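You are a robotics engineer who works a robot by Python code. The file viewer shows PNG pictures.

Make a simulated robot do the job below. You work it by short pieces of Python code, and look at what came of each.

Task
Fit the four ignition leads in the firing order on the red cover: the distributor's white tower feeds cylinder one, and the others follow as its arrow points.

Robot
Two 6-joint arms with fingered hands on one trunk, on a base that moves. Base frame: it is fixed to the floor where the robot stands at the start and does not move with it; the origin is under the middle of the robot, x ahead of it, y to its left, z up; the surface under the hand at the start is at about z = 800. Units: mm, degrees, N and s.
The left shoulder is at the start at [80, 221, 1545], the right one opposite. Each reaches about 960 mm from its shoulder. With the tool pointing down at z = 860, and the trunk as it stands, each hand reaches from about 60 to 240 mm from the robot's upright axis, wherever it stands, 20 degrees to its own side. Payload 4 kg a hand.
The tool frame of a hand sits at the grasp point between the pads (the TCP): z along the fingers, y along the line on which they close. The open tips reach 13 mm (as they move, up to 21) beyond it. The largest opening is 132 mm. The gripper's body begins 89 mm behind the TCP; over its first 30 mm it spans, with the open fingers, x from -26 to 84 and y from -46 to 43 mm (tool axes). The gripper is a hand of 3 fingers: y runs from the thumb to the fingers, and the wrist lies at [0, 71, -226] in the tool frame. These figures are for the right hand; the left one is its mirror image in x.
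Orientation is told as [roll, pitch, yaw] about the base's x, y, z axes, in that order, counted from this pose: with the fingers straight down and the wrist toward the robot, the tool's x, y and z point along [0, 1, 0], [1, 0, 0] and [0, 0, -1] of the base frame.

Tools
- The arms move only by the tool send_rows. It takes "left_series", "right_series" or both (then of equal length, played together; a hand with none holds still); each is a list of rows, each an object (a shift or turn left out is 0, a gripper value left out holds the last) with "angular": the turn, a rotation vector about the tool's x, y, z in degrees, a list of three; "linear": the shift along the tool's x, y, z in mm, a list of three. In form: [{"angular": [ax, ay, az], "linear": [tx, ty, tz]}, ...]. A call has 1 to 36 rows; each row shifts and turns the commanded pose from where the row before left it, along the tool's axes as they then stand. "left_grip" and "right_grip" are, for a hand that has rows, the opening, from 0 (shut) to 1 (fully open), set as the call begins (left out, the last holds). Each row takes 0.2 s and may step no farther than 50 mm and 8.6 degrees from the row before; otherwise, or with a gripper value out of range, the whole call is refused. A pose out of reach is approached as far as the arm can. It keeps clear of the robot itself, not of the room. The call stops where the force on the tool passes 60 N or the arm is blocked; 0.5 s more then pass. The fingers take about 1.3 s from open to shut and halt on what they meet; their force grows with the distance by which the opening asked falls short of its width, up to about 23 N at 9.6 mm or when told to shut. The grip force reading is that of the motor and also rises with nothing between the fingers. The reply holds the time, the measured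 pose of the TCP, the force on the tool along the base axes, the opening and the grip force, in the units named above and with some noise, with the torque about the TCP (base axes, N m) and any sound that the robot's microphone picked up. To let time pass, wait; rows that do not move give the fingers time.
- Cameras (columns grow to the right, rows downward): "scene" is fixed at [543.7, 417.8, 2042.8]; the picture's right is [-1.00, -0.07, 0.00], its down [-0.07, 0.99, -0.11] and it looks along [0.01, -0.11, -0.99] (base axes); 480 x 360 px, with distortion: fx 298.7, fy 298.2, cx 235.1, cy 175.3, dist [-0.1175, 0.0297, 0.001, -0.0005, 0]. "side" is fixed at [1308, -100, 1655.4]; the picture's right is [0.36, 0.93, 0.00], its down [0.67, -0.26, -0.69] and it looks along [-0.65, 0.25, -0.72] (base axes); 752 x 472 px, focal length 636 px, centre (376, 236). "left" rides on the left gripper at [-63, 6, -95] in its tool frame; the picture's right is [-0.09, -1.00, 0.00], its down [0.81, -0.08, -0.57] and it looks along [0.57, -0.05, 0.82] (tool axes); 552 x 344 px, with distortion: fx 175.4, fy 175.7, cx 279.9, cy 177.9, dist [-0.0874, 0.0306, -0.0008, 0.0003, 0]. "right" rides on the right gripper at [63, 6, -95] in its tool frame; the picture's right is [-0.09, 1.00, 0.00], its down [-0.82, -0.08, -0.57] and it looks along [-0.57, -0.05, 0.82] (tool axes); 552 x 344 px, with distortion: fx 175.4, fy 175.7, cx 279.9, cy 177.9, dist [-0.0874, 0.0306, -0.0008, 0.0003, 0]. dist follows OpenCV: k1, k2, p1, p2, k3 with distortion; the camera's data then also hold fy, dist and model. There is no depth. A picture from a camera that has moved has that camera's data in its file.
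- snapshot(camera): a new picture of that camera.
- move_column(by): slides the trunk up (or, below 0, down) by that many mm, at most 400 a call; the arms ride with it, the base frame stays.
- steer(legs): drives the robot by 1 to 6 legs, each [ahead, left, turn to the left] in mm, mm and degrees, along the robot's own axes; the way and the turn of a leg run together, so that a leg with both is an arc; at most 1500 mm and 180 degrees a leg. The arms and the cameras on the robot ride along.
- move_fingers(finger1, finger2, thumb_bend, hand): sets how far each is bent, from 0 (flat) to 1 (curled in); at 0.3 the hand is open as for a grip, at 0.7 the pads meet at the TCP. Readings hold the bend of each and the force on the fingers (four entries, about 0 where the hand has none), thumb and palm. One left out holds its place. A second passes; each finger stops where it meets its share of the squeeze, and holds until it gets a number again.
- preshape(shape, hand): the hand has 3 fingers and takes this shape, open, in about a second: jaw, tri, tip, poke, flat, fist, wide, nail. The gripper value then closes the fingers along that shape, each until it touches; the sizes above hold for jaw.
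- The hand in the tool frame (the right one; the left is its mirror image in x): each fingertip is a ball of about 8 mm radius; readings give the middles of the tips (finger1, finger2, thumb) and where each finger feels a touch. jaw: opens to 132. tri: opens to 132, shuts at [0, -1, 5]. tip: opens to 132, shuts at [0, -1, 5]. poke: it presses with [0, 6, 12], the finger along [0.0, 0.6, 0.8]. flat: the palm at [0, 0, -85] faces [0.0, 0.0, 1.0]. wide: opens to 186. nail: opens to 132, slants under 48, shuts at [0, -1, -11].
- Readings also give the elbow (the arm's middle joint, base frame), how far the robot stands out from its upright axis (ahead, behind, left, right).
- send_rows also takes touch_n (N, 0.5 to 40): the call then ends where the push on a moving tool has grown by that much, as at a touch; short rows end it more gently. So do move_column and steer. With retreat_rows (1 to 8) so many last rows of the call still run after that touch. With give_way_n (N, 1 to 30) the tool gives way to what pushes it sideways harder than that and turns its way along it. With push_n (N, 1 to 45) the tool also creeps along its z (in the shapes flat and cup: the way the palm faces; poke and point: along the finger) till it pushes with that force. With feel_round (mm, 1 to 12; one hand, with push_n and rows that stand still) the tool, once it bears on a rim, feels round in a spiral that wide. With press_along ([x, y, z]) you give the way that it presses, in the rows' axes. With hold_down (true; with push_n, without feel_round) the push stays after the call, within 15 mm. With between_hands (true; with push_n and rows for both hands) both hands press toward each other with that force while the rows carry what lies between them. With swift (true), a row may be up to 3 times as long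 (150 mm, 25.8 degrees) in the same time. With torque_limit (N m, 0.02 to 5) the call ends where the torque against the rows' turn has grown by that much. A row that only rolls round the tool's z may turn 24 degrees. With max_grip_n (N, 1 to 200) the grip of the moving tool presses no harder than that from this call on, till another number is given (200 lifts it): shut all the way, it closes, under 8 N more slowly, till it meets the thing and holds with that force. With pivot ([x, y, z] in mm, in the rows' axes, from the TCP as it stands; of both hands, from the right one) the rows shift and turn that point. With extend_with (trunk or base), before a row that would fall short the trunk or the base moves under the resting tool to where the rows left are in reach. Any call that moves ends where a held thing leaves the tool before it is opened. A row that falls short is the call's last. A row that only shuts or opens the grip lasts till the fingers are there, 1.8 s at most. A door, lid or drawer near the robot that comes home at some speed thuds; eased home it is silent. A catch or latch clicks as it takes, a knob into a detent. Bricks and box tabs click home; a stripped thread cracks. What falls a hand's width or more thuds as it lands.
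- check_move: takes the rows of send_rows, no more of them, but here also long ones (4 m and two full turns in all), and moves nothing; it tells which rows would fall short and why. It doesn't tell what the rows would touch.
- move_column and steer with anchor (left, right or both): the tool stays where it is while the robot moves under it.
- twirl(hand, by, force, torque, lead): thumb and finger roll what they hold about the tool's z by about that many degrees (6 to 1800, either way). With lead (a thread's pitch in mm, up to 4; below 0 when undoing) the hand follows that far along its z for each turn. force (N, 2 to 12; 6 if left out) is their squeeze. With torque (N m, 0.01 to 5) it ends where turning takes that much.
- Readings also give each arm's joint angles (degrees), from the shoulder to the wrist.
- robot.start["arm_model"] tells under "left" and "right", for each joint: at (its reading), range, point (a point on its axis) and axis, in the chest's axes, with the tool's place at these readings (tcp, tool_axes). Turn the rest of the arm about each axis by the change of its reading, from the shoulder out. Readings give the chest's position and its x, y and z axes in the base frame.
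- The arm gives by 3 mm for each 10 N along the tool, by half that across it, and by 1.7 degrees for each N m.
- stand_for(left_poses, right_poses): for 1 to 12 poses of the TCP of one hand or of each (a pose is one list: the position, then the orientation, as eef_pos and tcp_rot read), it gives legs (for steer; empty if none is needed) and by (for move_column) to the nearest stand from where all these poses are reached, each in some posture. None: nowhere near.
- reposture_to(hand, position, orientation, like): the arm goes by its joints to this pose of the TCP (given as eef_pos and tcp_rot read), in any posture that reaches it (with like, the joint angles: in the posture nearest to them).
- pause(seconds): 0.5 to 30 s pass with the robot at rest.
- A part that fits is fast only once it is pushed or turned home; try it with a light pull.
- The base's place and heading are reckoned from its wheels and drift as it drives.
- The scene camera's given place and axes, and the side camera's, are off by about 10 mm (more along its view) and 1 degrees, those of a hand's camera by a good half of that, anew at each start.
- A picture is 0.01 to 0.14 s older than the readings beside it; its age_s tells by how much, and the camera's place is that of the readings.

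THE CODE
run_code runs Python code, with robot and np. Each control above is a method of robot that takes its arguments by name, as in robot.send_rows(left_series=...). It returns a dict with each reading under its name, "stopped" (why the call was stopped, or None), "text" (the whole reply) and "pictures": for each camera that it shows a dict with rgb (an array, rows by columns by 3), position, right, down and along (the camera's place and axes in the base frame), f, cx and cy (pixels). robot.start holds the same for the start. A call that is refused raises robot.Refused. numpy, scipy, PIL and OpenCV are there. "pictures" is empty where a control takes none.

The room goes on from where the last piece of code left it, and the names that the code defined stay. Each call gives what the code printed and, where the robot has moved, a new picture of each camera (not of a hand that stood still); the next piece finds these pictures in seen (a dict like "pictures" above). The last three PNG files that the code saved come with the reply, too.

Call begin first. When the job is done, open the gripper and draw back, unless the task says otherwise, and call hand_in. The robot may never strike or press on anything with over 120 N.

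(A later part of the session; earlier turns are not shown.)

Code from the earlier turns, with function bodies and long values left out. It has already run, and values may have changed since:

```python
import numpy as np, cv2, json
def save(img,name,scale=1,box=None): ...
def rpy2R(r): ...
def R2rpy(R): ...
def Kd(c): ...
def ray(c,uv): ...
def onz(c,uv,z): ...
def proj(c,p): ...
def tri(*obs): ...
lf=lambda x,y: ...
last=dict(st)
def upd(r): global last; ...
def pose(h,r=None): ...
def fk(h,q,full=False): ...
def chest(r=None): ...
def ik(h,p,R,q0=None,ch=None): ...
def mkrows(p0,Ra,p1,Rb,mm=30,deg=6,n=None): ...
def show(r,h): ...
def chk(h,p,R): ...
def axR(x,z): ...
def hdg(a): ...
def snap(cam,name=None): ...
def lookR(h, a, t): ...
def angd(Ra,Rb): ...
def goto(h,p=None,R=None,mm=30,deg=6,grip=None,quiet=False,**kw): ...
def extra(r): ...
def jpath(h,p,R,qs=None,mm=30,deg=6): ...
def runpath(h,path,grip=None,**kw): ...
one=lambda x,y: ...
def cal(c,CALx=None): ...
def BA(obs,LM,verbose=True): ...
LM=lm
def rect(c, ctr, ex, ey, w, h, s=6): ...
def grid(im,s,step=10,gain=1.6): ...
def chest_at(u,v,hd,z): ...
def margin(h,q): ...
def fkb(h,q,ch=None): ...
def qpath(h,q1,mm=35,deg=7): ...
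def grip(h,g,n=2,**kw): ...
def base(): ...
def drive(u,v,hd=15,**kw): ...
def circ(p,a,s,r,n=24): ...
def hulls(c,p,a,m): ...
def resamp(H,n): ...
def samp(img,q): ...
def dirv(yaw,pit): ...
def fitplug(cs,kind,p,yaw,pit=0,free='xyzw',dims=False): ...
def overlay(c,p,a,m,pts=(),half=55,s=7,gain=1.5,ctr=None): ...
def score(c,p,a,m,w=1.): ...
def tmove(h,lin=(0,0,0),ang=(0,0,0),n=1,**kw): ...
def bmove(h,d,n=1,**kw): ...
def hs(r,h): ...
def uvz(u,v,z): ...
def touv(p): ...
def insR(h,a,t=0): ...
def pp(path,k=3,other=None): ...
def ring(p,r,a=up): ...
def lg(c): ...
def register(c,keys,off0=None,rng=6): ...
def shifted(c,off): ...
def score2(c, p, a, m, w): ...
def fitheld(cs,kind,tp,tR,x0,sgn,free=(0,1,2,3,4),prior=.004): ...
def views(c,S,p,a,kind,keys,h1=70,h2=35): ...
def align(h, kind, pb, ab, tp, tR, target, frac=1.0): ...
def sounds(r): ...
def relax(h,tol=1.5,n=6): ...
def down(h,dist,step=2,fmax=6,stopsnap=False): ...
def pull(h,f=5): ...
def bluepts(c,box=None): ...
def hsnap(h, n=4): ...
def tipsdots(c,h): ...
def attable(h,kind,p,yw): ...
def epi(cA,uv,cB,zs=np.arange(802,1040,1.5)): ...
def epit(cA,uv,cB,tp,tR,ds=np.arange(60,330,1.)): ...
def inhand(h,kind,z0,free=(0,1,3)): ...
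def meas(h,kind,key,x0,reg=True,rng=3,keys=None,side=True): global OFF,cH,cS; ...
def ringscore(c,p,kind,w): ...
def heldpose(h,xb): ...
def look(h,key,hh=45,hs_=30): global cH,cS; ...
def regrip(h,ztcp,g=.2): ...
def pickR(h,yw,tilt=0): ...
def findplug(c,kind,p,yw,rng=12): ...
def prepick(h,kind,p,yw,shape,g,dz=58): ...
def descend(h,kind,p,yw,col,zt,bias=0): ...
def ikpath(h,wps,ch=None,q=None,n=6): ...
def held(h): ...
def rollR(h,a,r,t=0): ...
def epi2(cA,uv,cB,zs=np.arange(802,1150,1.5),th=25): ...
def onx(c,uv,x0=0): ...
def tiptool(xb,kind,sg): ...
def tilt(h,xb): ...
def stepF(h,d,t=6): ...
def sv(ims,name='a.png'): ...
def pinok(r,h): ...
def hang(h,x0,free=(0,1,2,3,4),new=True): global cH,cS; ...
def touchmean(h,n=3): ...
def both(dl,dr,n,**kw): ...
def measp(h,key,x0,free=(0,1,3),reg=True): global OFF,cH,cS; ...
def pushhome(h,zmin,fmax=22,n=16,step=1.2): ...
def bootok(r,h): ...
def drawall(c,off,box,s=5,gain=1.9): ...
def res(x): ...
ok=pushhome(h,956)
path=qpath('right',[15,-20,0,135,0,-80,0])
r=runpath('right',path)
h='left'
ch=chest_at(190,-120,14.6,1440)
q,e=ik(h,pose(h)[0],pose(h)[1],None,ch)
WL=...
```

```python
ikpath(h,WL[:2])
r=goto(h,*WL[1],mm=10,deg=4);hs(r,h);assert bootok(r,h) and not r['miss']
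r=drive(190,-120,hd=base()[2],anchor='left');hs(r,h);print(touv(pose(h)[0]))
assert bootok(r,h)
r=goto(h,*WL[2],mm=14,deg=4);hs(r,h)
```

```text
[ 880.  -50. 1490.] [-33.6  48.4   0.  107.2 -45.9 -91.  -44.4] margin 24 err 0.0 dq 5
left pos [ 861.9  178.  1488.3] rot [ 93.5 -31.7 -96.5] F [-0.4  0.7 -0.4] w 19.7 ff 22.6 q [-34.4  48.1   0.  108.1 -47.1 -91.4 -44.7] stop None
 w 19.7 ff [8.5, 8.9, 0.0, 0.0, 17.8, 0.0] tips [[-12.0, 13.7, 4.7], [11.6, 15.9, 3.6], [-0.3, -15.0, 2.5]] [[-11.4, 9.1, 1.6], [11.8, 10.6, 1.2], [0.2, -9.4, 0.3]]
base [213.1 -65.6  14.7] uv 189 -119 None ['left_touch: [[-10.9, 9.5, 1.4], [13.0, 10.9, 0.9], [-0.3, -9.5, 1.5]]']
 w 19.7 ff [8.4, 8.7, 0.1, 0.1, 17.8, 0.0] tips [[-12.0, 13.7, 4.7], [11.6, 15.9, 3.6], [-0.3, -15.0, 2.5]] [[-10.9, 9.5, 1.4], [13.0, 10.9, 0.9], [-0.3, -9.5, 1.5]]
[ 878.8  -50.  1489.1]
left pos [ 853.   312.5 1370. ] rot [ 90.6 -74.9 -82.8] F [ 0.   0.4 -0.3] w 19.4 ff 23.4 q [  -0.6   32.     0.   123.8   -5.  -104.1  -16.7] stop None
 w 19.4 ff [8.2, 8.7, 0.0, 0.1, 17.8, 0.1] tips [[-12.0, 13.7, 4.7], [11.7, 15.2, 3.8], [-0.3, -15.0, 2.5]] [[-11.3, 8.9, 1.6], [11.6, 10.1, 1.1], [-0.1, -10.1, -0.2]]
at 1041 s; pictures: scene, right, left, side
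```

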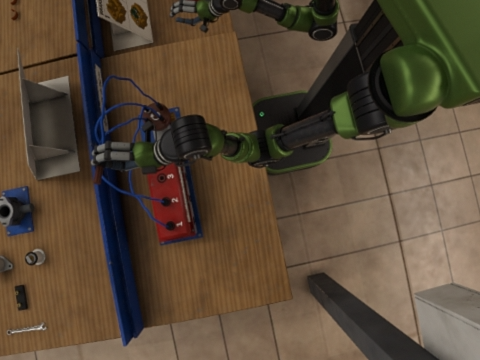

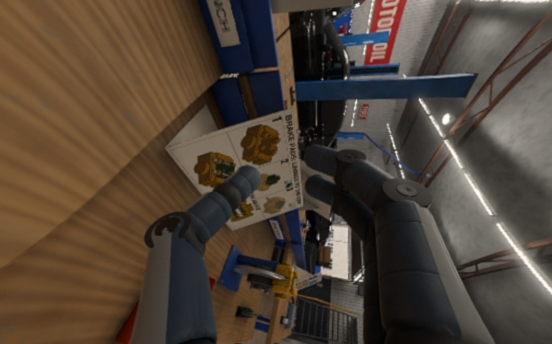

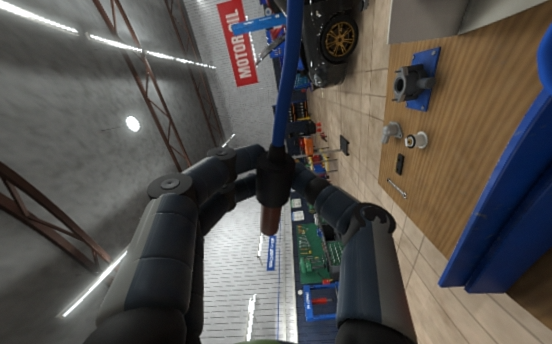

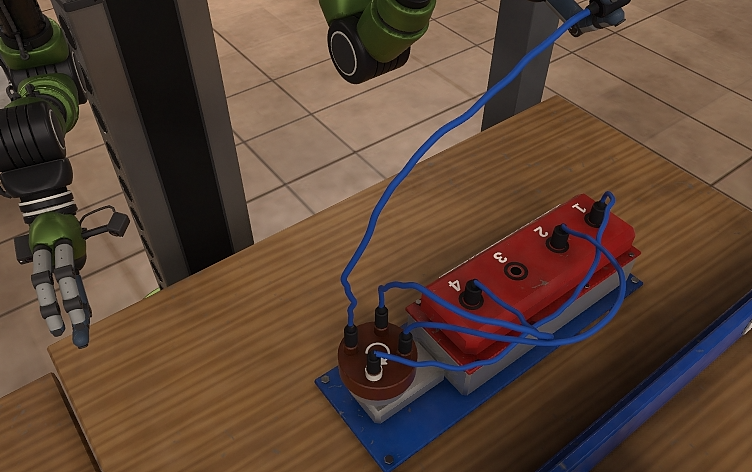

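```python
OFF=np.array([-2,-14.,0])
for p_,R_ in [(uvz(900,135,1220),rollR(h,14,38,0)),(uvz(875,115,1105),rollR(h,14,78,0))]:
    r=goto(h,p_,R_,mm=16,deg=5);hs(r,h);assert bootok(r,h) and not r['miss']
R=insR(h,14,0);xB=np.array([0,0,0,5,0])
r=goto(h,LM['c3']+OFF+[0,0,95]-R@xB[:3],R,mm=12,deg=4);hs(r,h)
cH=hsnap(h,2);OFF,sc_=register(cH,['c3'],rng=12);print(OFF,sc_)
pb,ab,xb,tp,tR=meas(h,'boot','c3',xB,reg=False)
```

```text
left pos [ 834.8  361.6 1221.9] rot [-89.9 -52.  103.9] F [-0.1  0.1 -1.1] w 19.3 ff 22.8 q [ 11.8  13.7   0.  116.9  33.8 -79.9  16.1] stop None
 w 19.3 ff [8.1, 8.9, 0.0, 0.0, 17.5, 0.0] tips [[-12.0, 13.7, 4.7], [11.7, 15.2, 3.8], [-0.3, -15.0, 2.5]] [[-10.7, 9.1, 1.9], [11.6, 10.6, 0.5], [-0.1, -10.7, 1.3]]
left pos [ 814.6  336.7 1103.3] rot [-89.6 -11.8 104.3] F [-0.1 -0.2 -0.9] w 19.3 ff 23.1 q [ 13.5   1.4   0.  103.8  70.2 -57.5  14.7] stop None
 w 19.3 ff [8.2, 8.9, 0.0, 0.1, 17.4, 0.0] tips [[-12.0, 13.7, 4.7], [11.7, 15.2, 3.8], [-0.3, -15.0, 2.5]] [[-11.1, 9.4, 2.2], [13.1, 11.0, 0.8], [0.4, -9.0, 1.4]]
left pos [ 808.2  313.2 1030.6] rot [-90.3  -0.2 104. ] F [-0.2 -0.1 -0.2] w 19.3 ff 22.7 q [ 11.   -1.5   0.   92.2  89.7 -51.4   0.3] stop None
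 w 19.3 ff [8.2, 8.9, 0.0, 0.0, 17.3, 0.0] tips [[-12.0, 13.7, 4.7], [11.7, 15.2, 3.8], [-0.3, -15.0, 2.5]] [[-10.7, 8.5, 1.7], [11.8, 11.3, 0.9], [0.0, -9.2, 1.5]]
[  3.2 -10.1   0. ] 0.8916046619415283
OFF [  3.2 -10.1   0. ] inhand [-0.4 -0.1 -3.3  0.8  4.8] axis [  8.3   3.8 -99.6] tip-socket [-2.9 -0.5 39.7]
at 1048 s; pictures: scene, left, side, a.png
```

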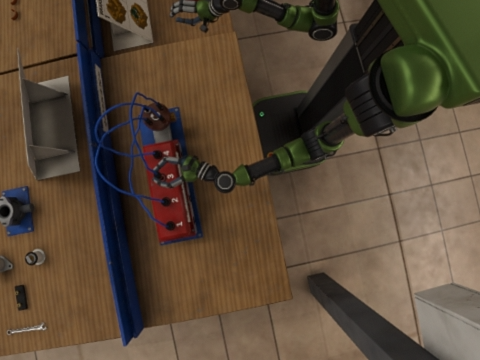

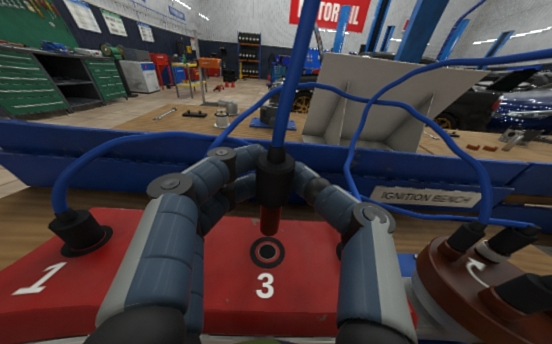

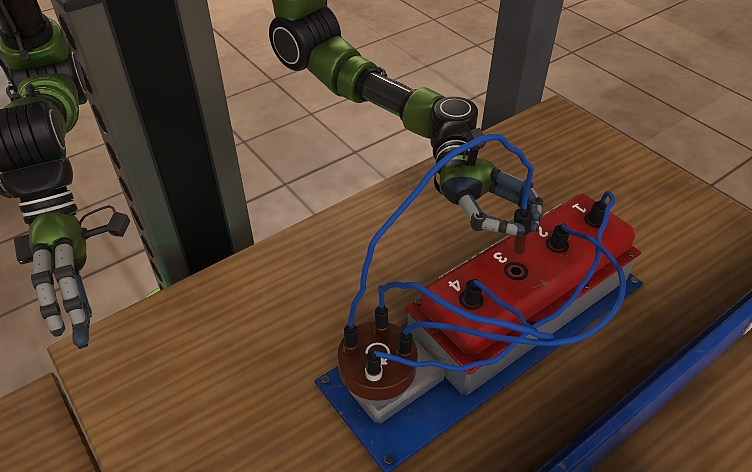

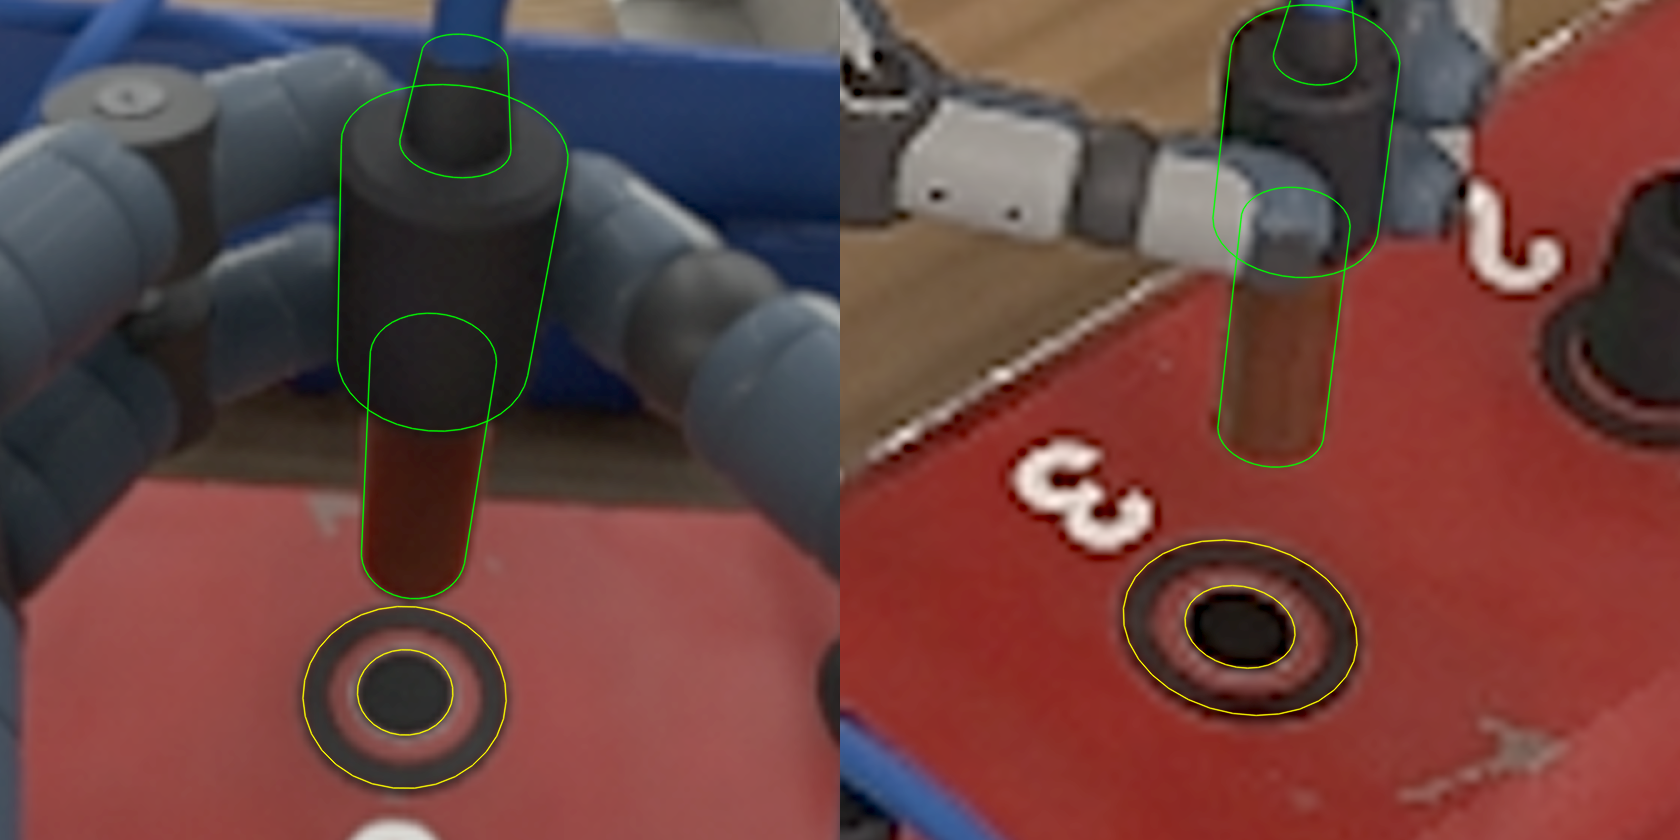

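```python
pt_,Rt_=align(h,'boot',pb,ab,tp,tR,LM['c3']+OFF+[0,0,7],frac=.65)
r=goto(h,pt_,Rt_,mm=6,deg=2,touch_n=4);hs(r,h)
pb,ab,xb,tp,tR=meas(h,'boot','c3',xb,reg=False)
```

```text
left pos [815.2 313.7 999.7] rot [-87.1   0.4 104.1] F [-0.6  0.6 -0.3] w 19.2 ff 22.6 q [ 10.7  -0.1   0.   87.4  89.6 -51.3   0.3] stop None
 w 19.2 ff [8.3, 9.0, 0.0, 0.0, 17.3, 0.0] tips [[-12.0, 13.7, 4.7], [11.7, 15.2, 3.8], [-0.3, -15.0, 2.5]] [[-11.6, 9.2, 2.4], [11.7, 10.9, 0.7], [-0.1, -8.9, 1.2]]
OFF [  3.2 -10.1   0. ] inhand [ 0.2 -0.2 -3.5  0.8  4.6] axis [   2.6    1.3 -100. ] tip-socket [ 0.4 -0.8  8.7]
at 1050 s; pictures: scene, left, side, a.png
```

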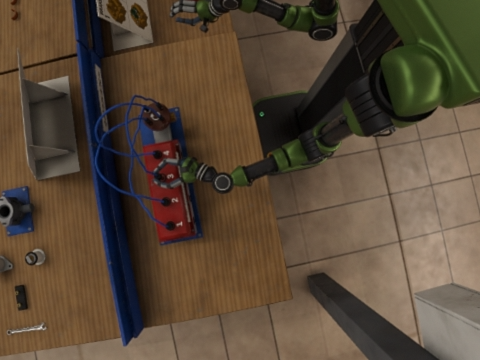

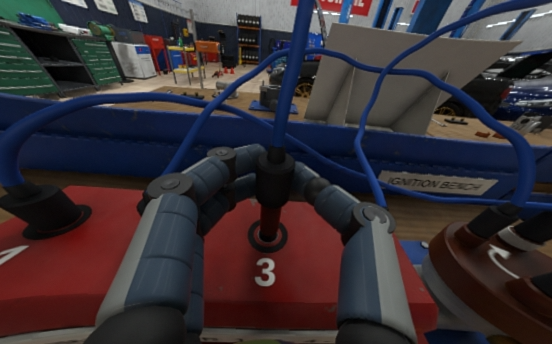

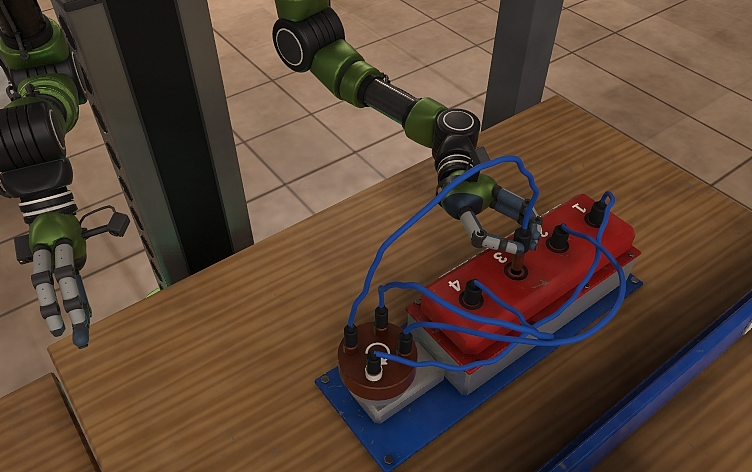

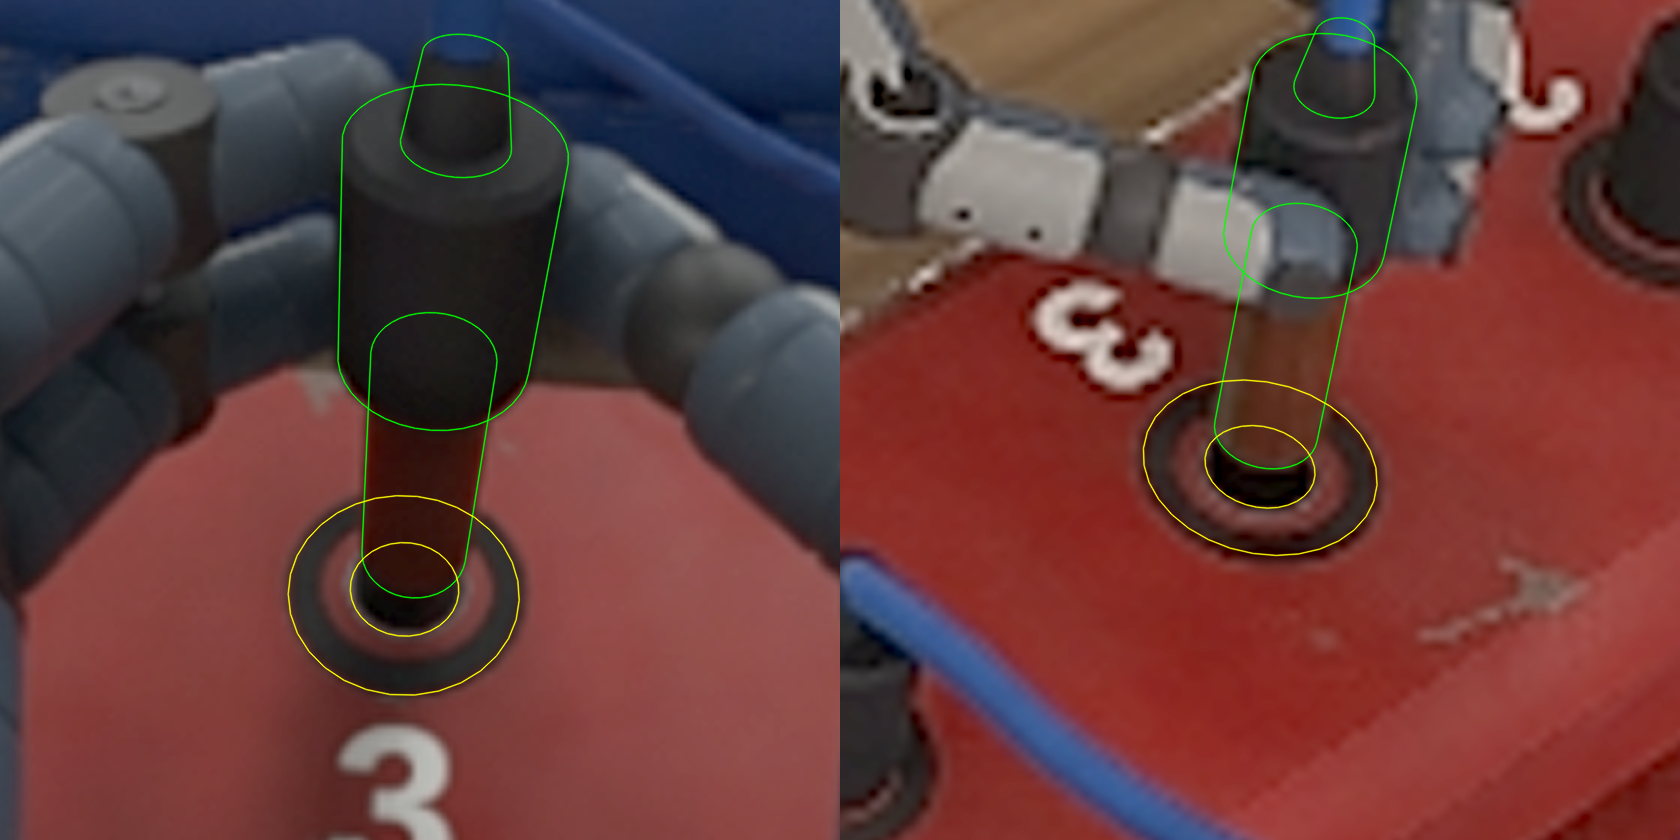

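```python
r=bmove(h,[-.3,.7,0])
for i in range(13):
    r=down(h,2.7,step=2.7,fmax=7);F=np.array(r[h+'_force'])
    if r['stopped'] or r[h+'_eef_pos'][2]<967 or F[2]>7:break
    if np.hypot(F[0],F[1])>2:bmove(h,[F[0]*.15,F[1]*.15,0])
hs(r,h)
look(h,'c3',42)
```

```text
[813.7 314.1 997. ] [-0.1 -0.1 -0.7] [0.06, 0.01, -0.01] 19.2 [8.2, 8.7, 0.1, 0.0, 17.3, 0.0] []
[814.  314.4 993.7] [ 0.   0.3 -1.3] [0.02, -0.02, -0.01] 19.2 [8.2, 8.8, 0.0, 0.0, 17.3, 0.0] []
[814.  314.  990.7] [ 0.4  0.5 -1. ] [0.0, 0.02, 0.0] 19.2 [8.3, 8.8, 0.0, 0.0, 17.3, 0.0] []
[813.7 314.5 988.6] [0.6 0.6 2.4] [-0.02, -0.01, 0.05] 19.2 [8.1, 9.3, 0.1, 0.1, 17.5, 0.0] []
[814.7 314.2 984.7] [ 0.6 -0.3 -0.1] [-0.02, 0.0, -0.03] 19.2 [8.2, 9.0, 0.0, 0.0, 17.2, 0.1] []
[813.9 313.2 981.4] [0.2 1.2 0.7] [0.02, 0.02, 0.0] 19.2 [8.0, 9.8, 0.1, 0.1, 17.2, 0.0] []
[814.7 314.5 978.7] [0.5 0.4 0.6] [0.02, -0.02, -0.01] 19.2 [8.1, 9.4, 0.1, 0.0, 17.4, 0.0] []
[814.5 314.2 978.2] [1.4 0.8 2.2] [0.03, -0.05, 0.0] 19.2 [8.1, 10.2, 0.0, 0.1, 17.2, 0.0] []
[813.8 312.5 976.3] [2.4 1.  4.9] [0.03, -0.05, -0.01] 19.2 [8.4, 9.7, 0.0, 0.0, 17.7, 0.0] []
[814.9 313.6 976.7] [1.5 1.7 6.3] [0.05, 0.01, -0.02] 19.2 [8.6, 10.2, 0.0, 0.0, 17.5, 0.0] []
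[816.2 314.6 972.3] [3.5 1.6 9.1] [0.06, 0.03, -0.03] 19.3 [8.8, 10.6, 0.1, 0.0, 17.7, 0.0] []
 w 19.3 ff [8.8, 10.6, 0.1, 0.0, 17.7, 0.0] tips [[-12.0, 13.7, 4.7], [12.8, 15.4, 3.5], [-0.3, -15.0, 2.5]] [[-11.0, 8.6, 2.2], [11.7, 11.1, 1.2], [0.0, -9.1, 1.0]]
tcp [815.4 314.9 973.5] above 37.613975796924365
at 1059 s; pictures: scene, left, side, a.png
```

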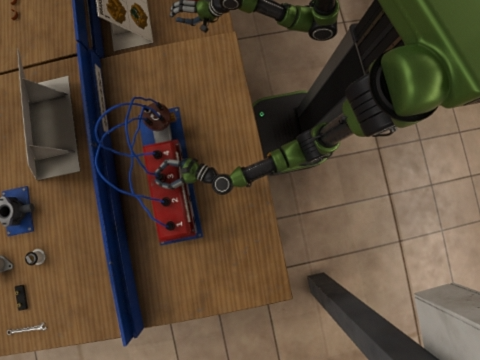

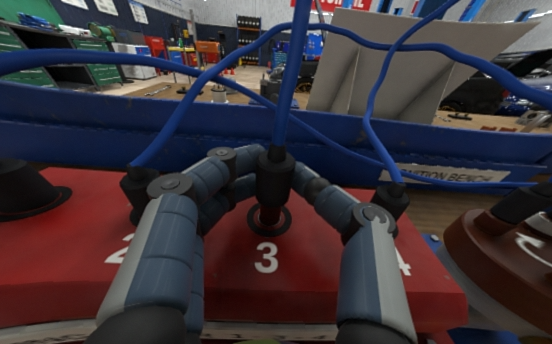

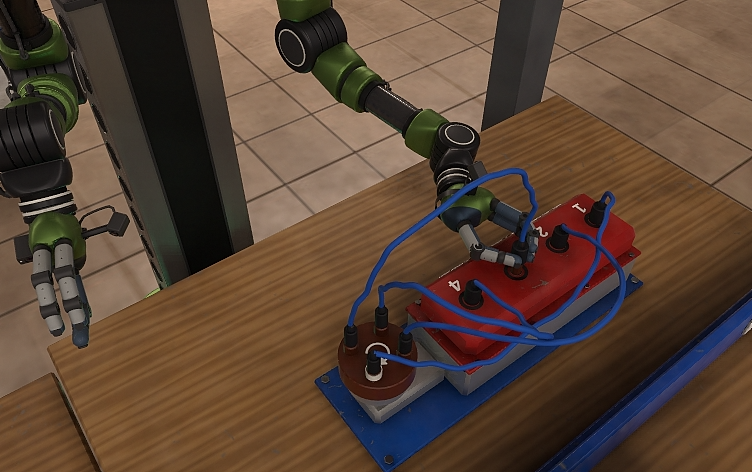

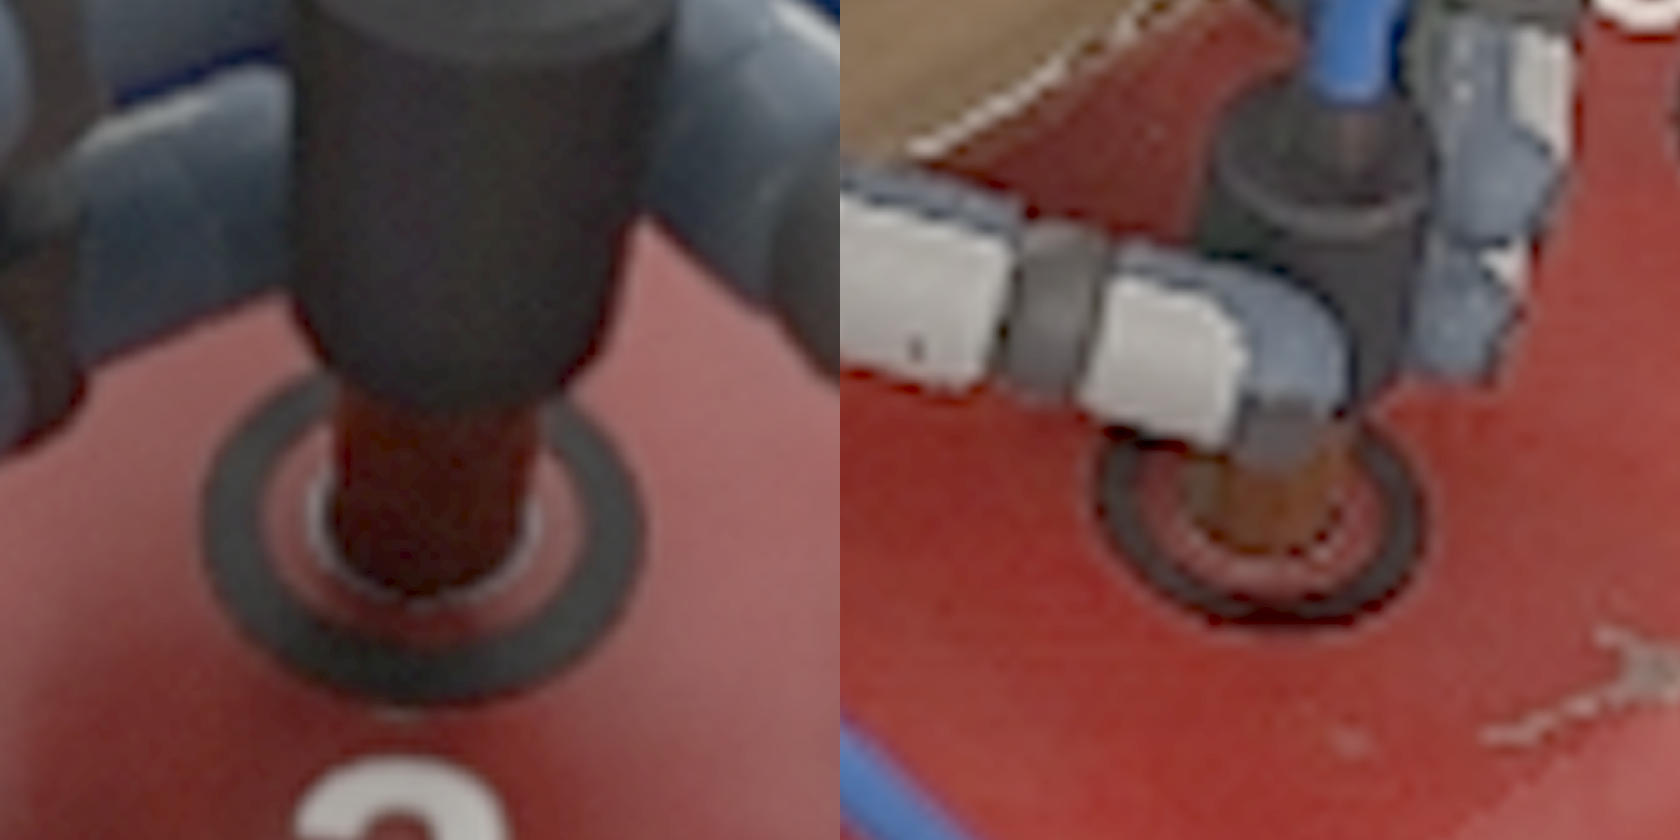

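```python
r=relax(h)
r=grip(h,.22,4)
tp,tR=hsnap(h,2)['tcp'];R=insR(h,14,0)
tg=LM['c3']+OFF-R@[0,1.0,4.0];tg[2]=tp[2];print(tg-tp)
r=goto(h,tg,R,mm=3,deg=1,touch_n=4)
r=grip(h,0,5,max_grip_n=8);hs(r,h);r=grip(h,0,3,max_grip_n=200);show(r,h);hs(r,h)
r=relax(h,tol=2,n=3)
ok=pushhome(h,959.8,fmax=19,n=16,step=1.8);print(ok)
hs(last,h)
look(h,'c3',42)
```

```text
[-6.5 -2.9  0. ]
left pos [809.5 311.6 973.8] rot [-89.8   0.4 103.9] F [-1.1  0.7  0. ] w 28.3 ff 0.0 q [ 10.9   0.3   0.   80.7  97.2 -52.  -11.1] stop None
 w 19.4 ff [3.2, 3.6, 0.0, 0.0, 7.2, 0.0] tips [[-11.8, 17.7, 5.3], [11.9, 18.6, 3.9], [-0.3, -17.2, 2.6]] [[-10.6, 11.4, 3.0], [12.0, 12.1, 2.4], [0.3, -11.0, 0.9]]
left pos [810.2 312.6 974.2] rot [-89.8   0.4 104. ] F [2.3 1.4 0.2] w 19.4 ff 22.9 q [ 10.9   0.5   0.   80.6  97.3 -52.  -11.1] stop None
 w 19.4 ff [9.6, 10.0, 0.1, 0.1, 20.7, 0.0] tips [[-12.5, 15.9, 4.9], [12.0, 17.0, 5.5], [-0.2, -15.9, 2.9]] [[-11.2, 11.0, 2.1], [12.7, 12.2, 2.9], [1.2, -11.2, 1.4]]
[810.4 312.7 974.1] [2.7 0.6 2.4] [-0.01, 0.01, -0.01] 19.6 [10.1, 10.7, 0.0, 0.0, 20.8, 0.0] []
[811.9 312.2 973.7] [0.7 1.5 6.7] [0.04, -0.04, -0.01] 19.6 [10.4, 10.8, 0.1, 0.0, 20.3, 0.0] []
[811.2 312.5 969. ] [2.1 0.6 5.3] [0.01, 0.02, 0.02] 19.6 [10.5, 10.5, 0.1, 0.1, 20.8, 0.1] []
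[812.3 312.7 970. ] [0.8 1.9 6.7] [0.06, -0.04, 0.01] 19.6 [10.3, 10.7, 0.0, 0.0, 20.2, 0.1] []
[810.8 311.9 968.3] [1.2 2.  6.7] [0.02, -0.02, 0.03] 19.6 [10.5, 10.8, 0.2, 0.0, 20.0, 0.0] []
[811.3 313.4 967.2] [1.7 1.7 9.2] [0.01, -0.01, 0.01] 19.6 [10.4, 10.2, 0.0, 0.0, 20.4, 0.0] []
[811.6 312.7 966.2] [ 0.9  0.6 11.2] [0.03, 0.04, 0.02] 19.6 [10.8, 10.4, 0.0, 0.0, 20.0, 0.0] []
[811.9 313.2 966. ] [ 1.1  2.9 13.1] [0.02, 0.0, 0.0] 19.6 [10.9, 10.4, 0.0, 0.0, 19.7, 0.0] []
[811.7 313.2 964.5] [ 1.2  0.4 14.5] [-0.01, 0.0, -0.04] 19.2 [10.8, 9.9, 0.0, 0.0, 18.9, 0.0] []
[811.8 313.  964.2] [ 0.8  1.5 16.9] [-0.04, 0.02, 0.04] 18.8 [11.3, 10.1, 0.0, 0.0, 18.9, 0.1] []
[811.5 313.5 964.7] [ 0.9  0.9 17.9] [0.02, 0.04, -0.03] 18.8 [11.1, 10.1, 0.0, 0.0, 19.3, 0.0] []
[813.1 312.8 959.6] [ 1.9  0.9 12.5] [0.01, 0.0, 0.0] 19.7 [10.6, 10.5, 0.0, 0.1, 21.7, 0.0] []
False
 w 19.7 ff [10.6, 10.5, 0.0, 0.1, 21.7, 0.0] tips [[-12.1, 16.4, 4.5], [12.1, 17.5, 5.5], [-0.2, -15.9, 2.9]] [[-10.7, 12.2, 2.4], [12.8, 12.4, 2.2], [0.0, -9.6, 0.7]]
tcp [812.3 313.  959.5] above 23.590943066515365
at 1077 s; pictures: scene, left, side, a.png
```

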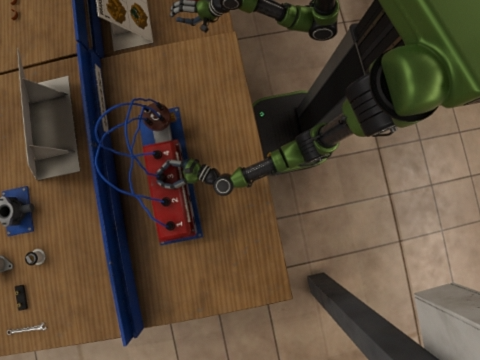

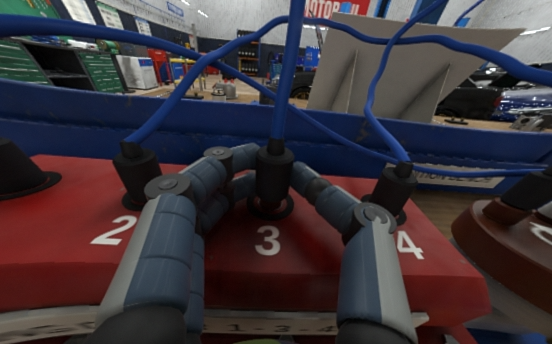

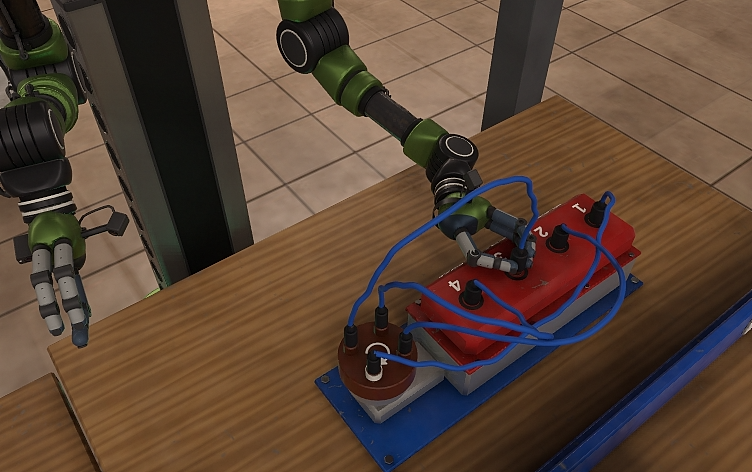

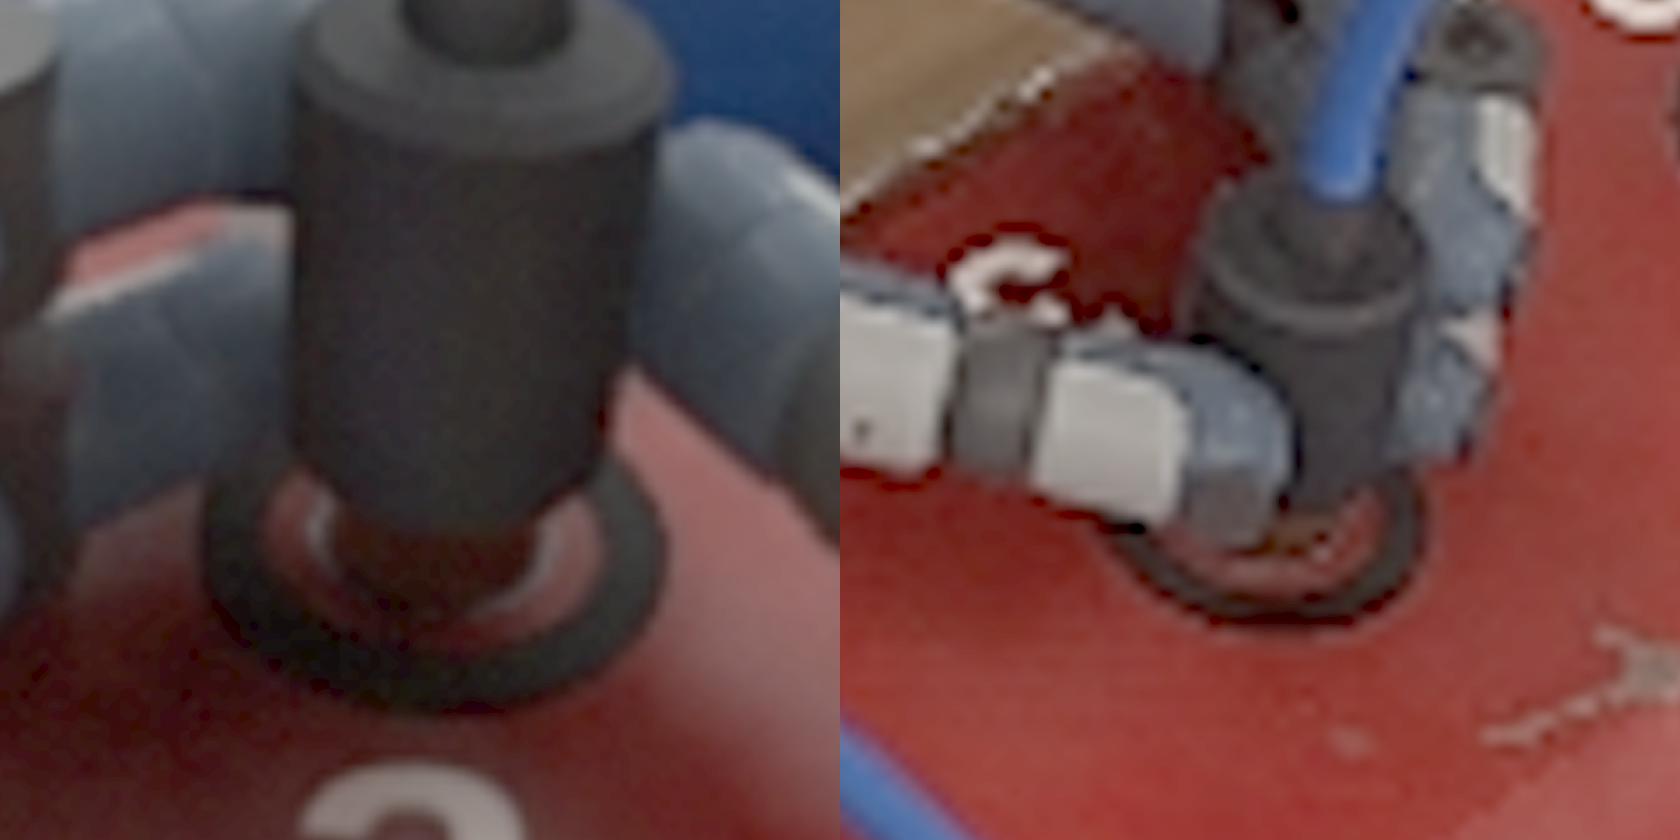

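```python
r=relax(h);r=grip(h,.23,4)
tp,tR=hsnap(h,2)['tcp'];r=bmove(h,np.array([0,0,964.3-tp[2]])-hdg(14)*3.5,n=2)
r=grip(h,0,5,max_grip_n=8);r=grip(h,0,3,max_grip_n=200);show(r,h);hs(r,h)
ok=pushhome(h,955,fmax=23,n=18,step=1.3);print(ok)
hs(last,h)
look(h,'c3',42)
```

```text
left pos [810.8 312.1 963.6] rot [-89.8   0.2 104. ] F [ 3.7  1.3 -0.3] w 20.4 ff 22.5 q [ 10.9   0.8   0.   78.4  98.5 -52.3 -13.4] stop None
 w 20.4 ff [9.4, 9.5, 0.0, 0.0, 19.9, 0.0] tips [[-11.4, 16.6, 5.2], [11.5, 17.5, 5.4], [-0.4, -15.5, 3.2]] [[-10.7, 11.2, 2.4], [12.5, 13.2, 1.7], [0.2, -10.8, 0.6]]
[810.9 312.1 963.6] [2.7 1.7 0.4] [-0.01, -0.04, 0.05] 20.4 [9.6, 9.6, 0.1, 0.1, 19.7, 0.1] []
[810.9 312.1 963.4] [3.7 1.1 4.2] [0.06, -0.02, 0.02] 20.4 [9.3, 9.1, 0.0, 0.1, 20.3, 0.0] []
[811.  312.1 963.3] [2.2 0.9 6. ] [0.01, 0.01, 0.02] 20.4 [9.6, 9.5, 0.0, 0.0, 19.7, 0.0] []
[811.  312.1 963.2] [2.7 0.9 8.4] [0.03, -0.02, 0.0] 20.4 [9.4, 9.1, 0.0, 0.0, 20.2, 0.1] []
[810.2 312.6 962.4] [0.9 0.5 9.1] [0.03, -0.01, 0.02] 20.4 [9.2, 9.1, 0.0, 0.1, 20.1, 0.1] []
[810.3 312.4 962.3] [ 2.1  1.3 11.9] [0.04, 0.01, 0.03] 20.5 [9.7, 9.8, 0.0, 0.0, 19.8, 0.0] []
[811.1 312.7 961.7] [ 0.2  1.4 13.3] [0.0, -0.01, 0.02] 20.6 [10.2, 10.3, 0.1, 0.0, 19.8, 0.0] []
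[811.1 312.7 961.6] [ 0.   2.7 12.5] [0.03, -0.03, 0.0] 20.6 [10.3, 10.7, 0.0, 0.0, 19.8, 0.0] []
[811.7 313.  958.7] [-0.1  2.5 13.1] [0.05, 0.02, 0.0] 20.6 [10.2, 10.5, 0.0, 0.0, 19.7, 0.0] []
[810.  312.5 957.7] [ 0.8  3.5 13.6] [0.04, -0.01, 0.0] 20.6 [10.2, 10.6, 0.0, 0.1, 19.7, 0.0] []
[810.8 313.  956.1] [-0.3  0.6 13.1] [0.04, 0.03, -0.01] 20.7 [10.1, 10.9, 0.0, 0.0, 20.5, 0.0] []
[811.4 313.5 955.9] [ 0.3  0.8 13.8] [0.13, 0.12, 0.01] 20.7 [10.2, 12.5, 0.0, 0.0, 19.9, 0.1] []
[811.4 313.5 955.8] [ 0.1  0.7 14.8] [0.09, 0.16, -0.03] 20.3 [10.1, 12.5, 0.0, 0.0, 19.2, 0.0] []
[811.8 313.5 953.7] [ 0.1  0.2 17.1] [0.13, 0.23, 0.02] 20.3 [9.9, 14.7, 0.1, 0.0, 19.6, 0.0] []
False
 w 20.3 ff [9.9, 14.7, 0.1, 0.0, 19.6, 0.0] tips [[-11.4, 16.6, 5.2], [11.9, 16.3, 3.8], [-0.4, -15.5, 3.2]] [[-11.1, 11.5, 2.0], [11.9, 12.5, 2.4], [0.0, -10.9, 0.2]]
tcp [811.1 313.8 954.6] above 18.67234184973563
at 1095 s; pictures: scene, left, side, a.png
```

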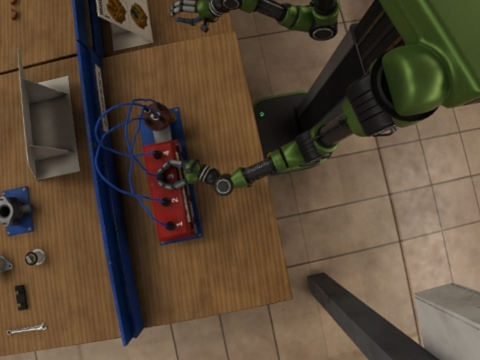

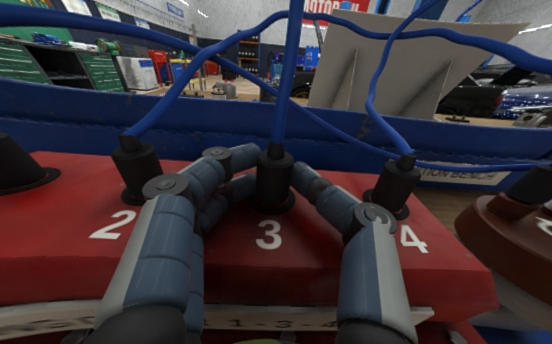

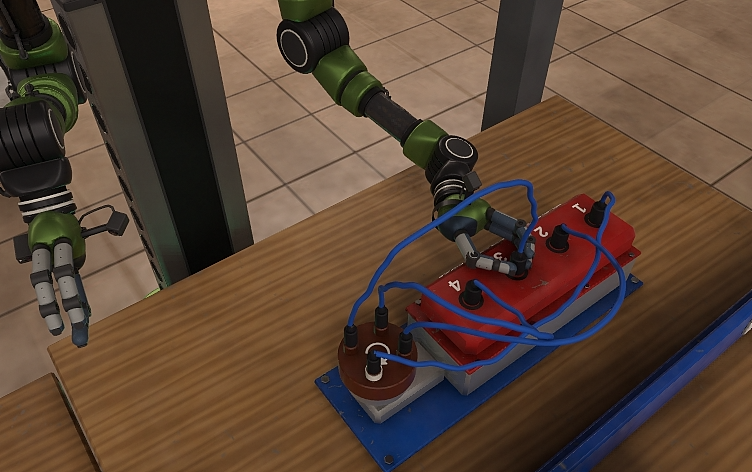

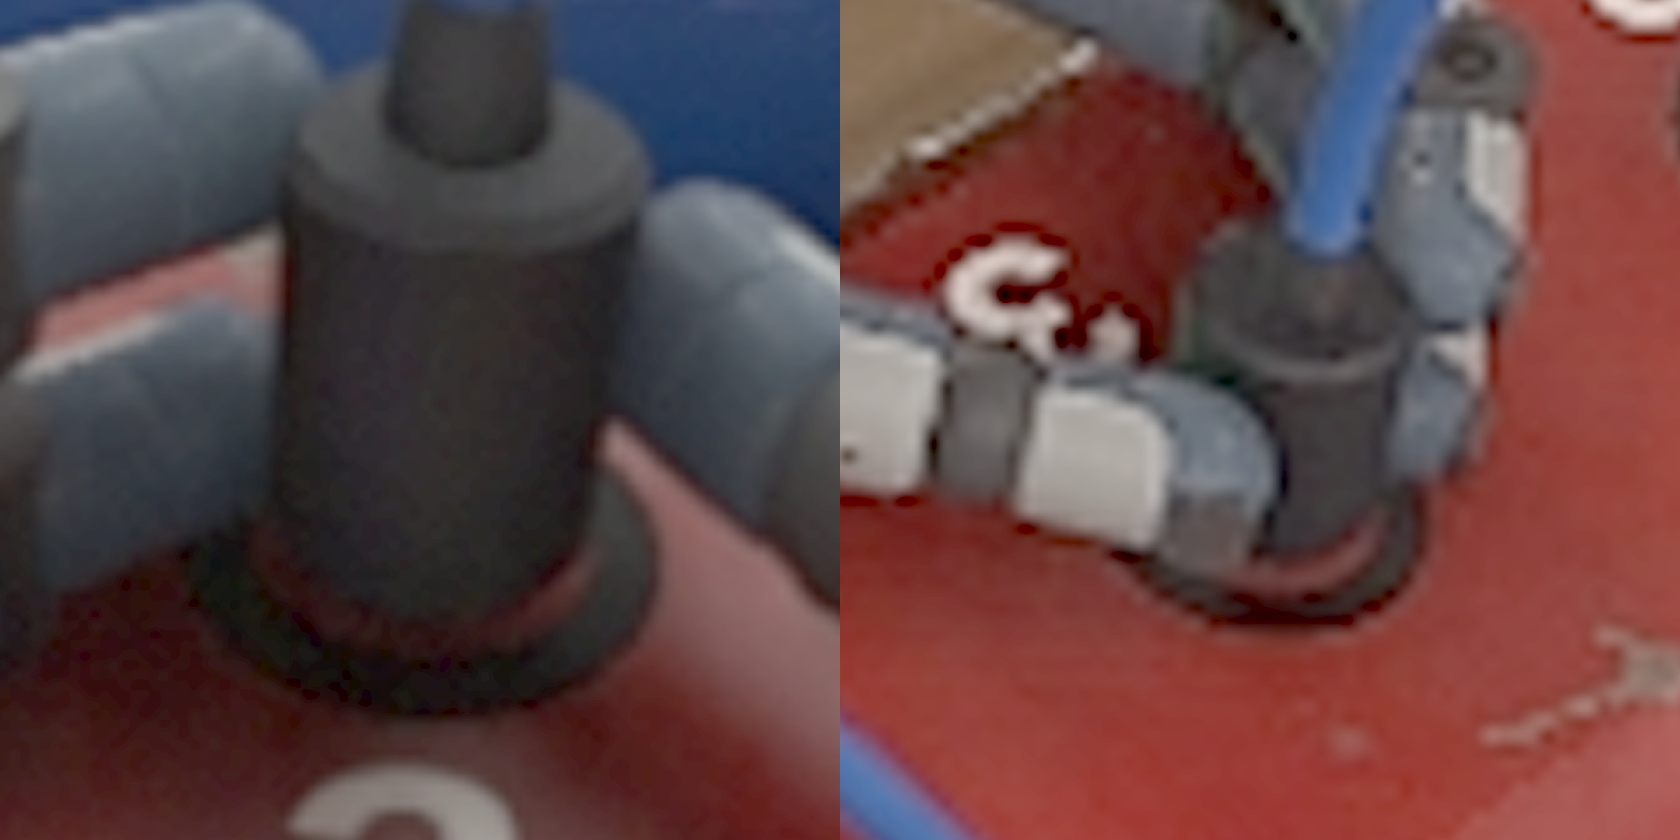

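```python
r=relax(h);r=grip(h,.23,4)
tp,tR=hsnap(h,2)['tcp'];r=bmove(h,np.array([0,0,960.5-tp[2]])-hdg(14)*2.5,n=2)
r=grip(h,0,5,max_grip_n=8);r=grip(h,0,3,max_grip_n=200);show(r,h);hs(r,h)
ok=pushhome(h,955,fmax=24,n=18,step=1.3);print(ok)
hs(last,h)
look(h,'c3',42)
```

```text
left pos [808.7 314.1 960.9] rot [-89.8   0.3 104.1] F [ 3.1 -0.4  1.3] w 21.6 ff 23.2 q [ 11.1   0.9   0.   77.7  98.9 -52.5 -14.1] stop None
 w 21.6 ff [10.1, 10.1, 0.0, 0.0, 20.9, 0.1] tips [[-11.8, 16.7, 4.9], [11.6, 16.2, 4.8], [0.5, -17.9, 2.9]] [[-8.7, 12.5, 3.1], [11.5, 12.8, 2.8], [0.8, -12.3, 1.0]]
[808.7 314.1 960.9] [2.2 1.1 1. ] [0.05, 0.02, 0.08] 21.6 [10.4, 10.1, 0.0, 0.0, 20.7, 0.0] []
[808.8 314.1 960.8] [3.7 2.  3.2] [0.01, 0.01, 0.05] 21.6 [11.1, 10.5, 0.1, 0.0, 20.6, 0.0] []
[808.9 314.2 960.6] [1.7 1.4 8.2] [0.01, 0.0, 0.04] 21.5 [11.6, 10.4, 0.1, 0.0, 20.7, 0.1] []
[809.  314.1 960.4] [1.4 1.5 8.8] [0.03, 0.0, 0.06] 21.5 [11.7, 10.5, 0.0, 0.1, 20.9, 0.1] []
[809.5 313.7 959.3] [ 1.   1.6 10.7] [0.05, 0.02, 0.04] 21.5 [12.1, 10.8, 0.1, 0.0, 20.8, 0.0] []
[809.  313.4 958.2] [ 0.3  0.3 12.3] [0.04, -0.01, 0.01] 21.6 [12.3, 10.8, 0.1, 0.1, 21.3, 0.0] ['heard: snap']
True
 w 21.6 ff [12.3, 10.8, 0.1, 0.1, 21.3, 0.0] tips [[-11.8, 16.7, 4.9], [11.6, 16.2, 4.8], [0.0, -17.8, 3.2]] [[-10.1, 12.7, 3.3], [11.9, 12.1, 2.8], [-0.1, -11.9, 0.9]]
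tcp [808.6 314.2 958.4] above 22.50004960065155
at 1108 s; pictures: scene, left, side, a.png
```

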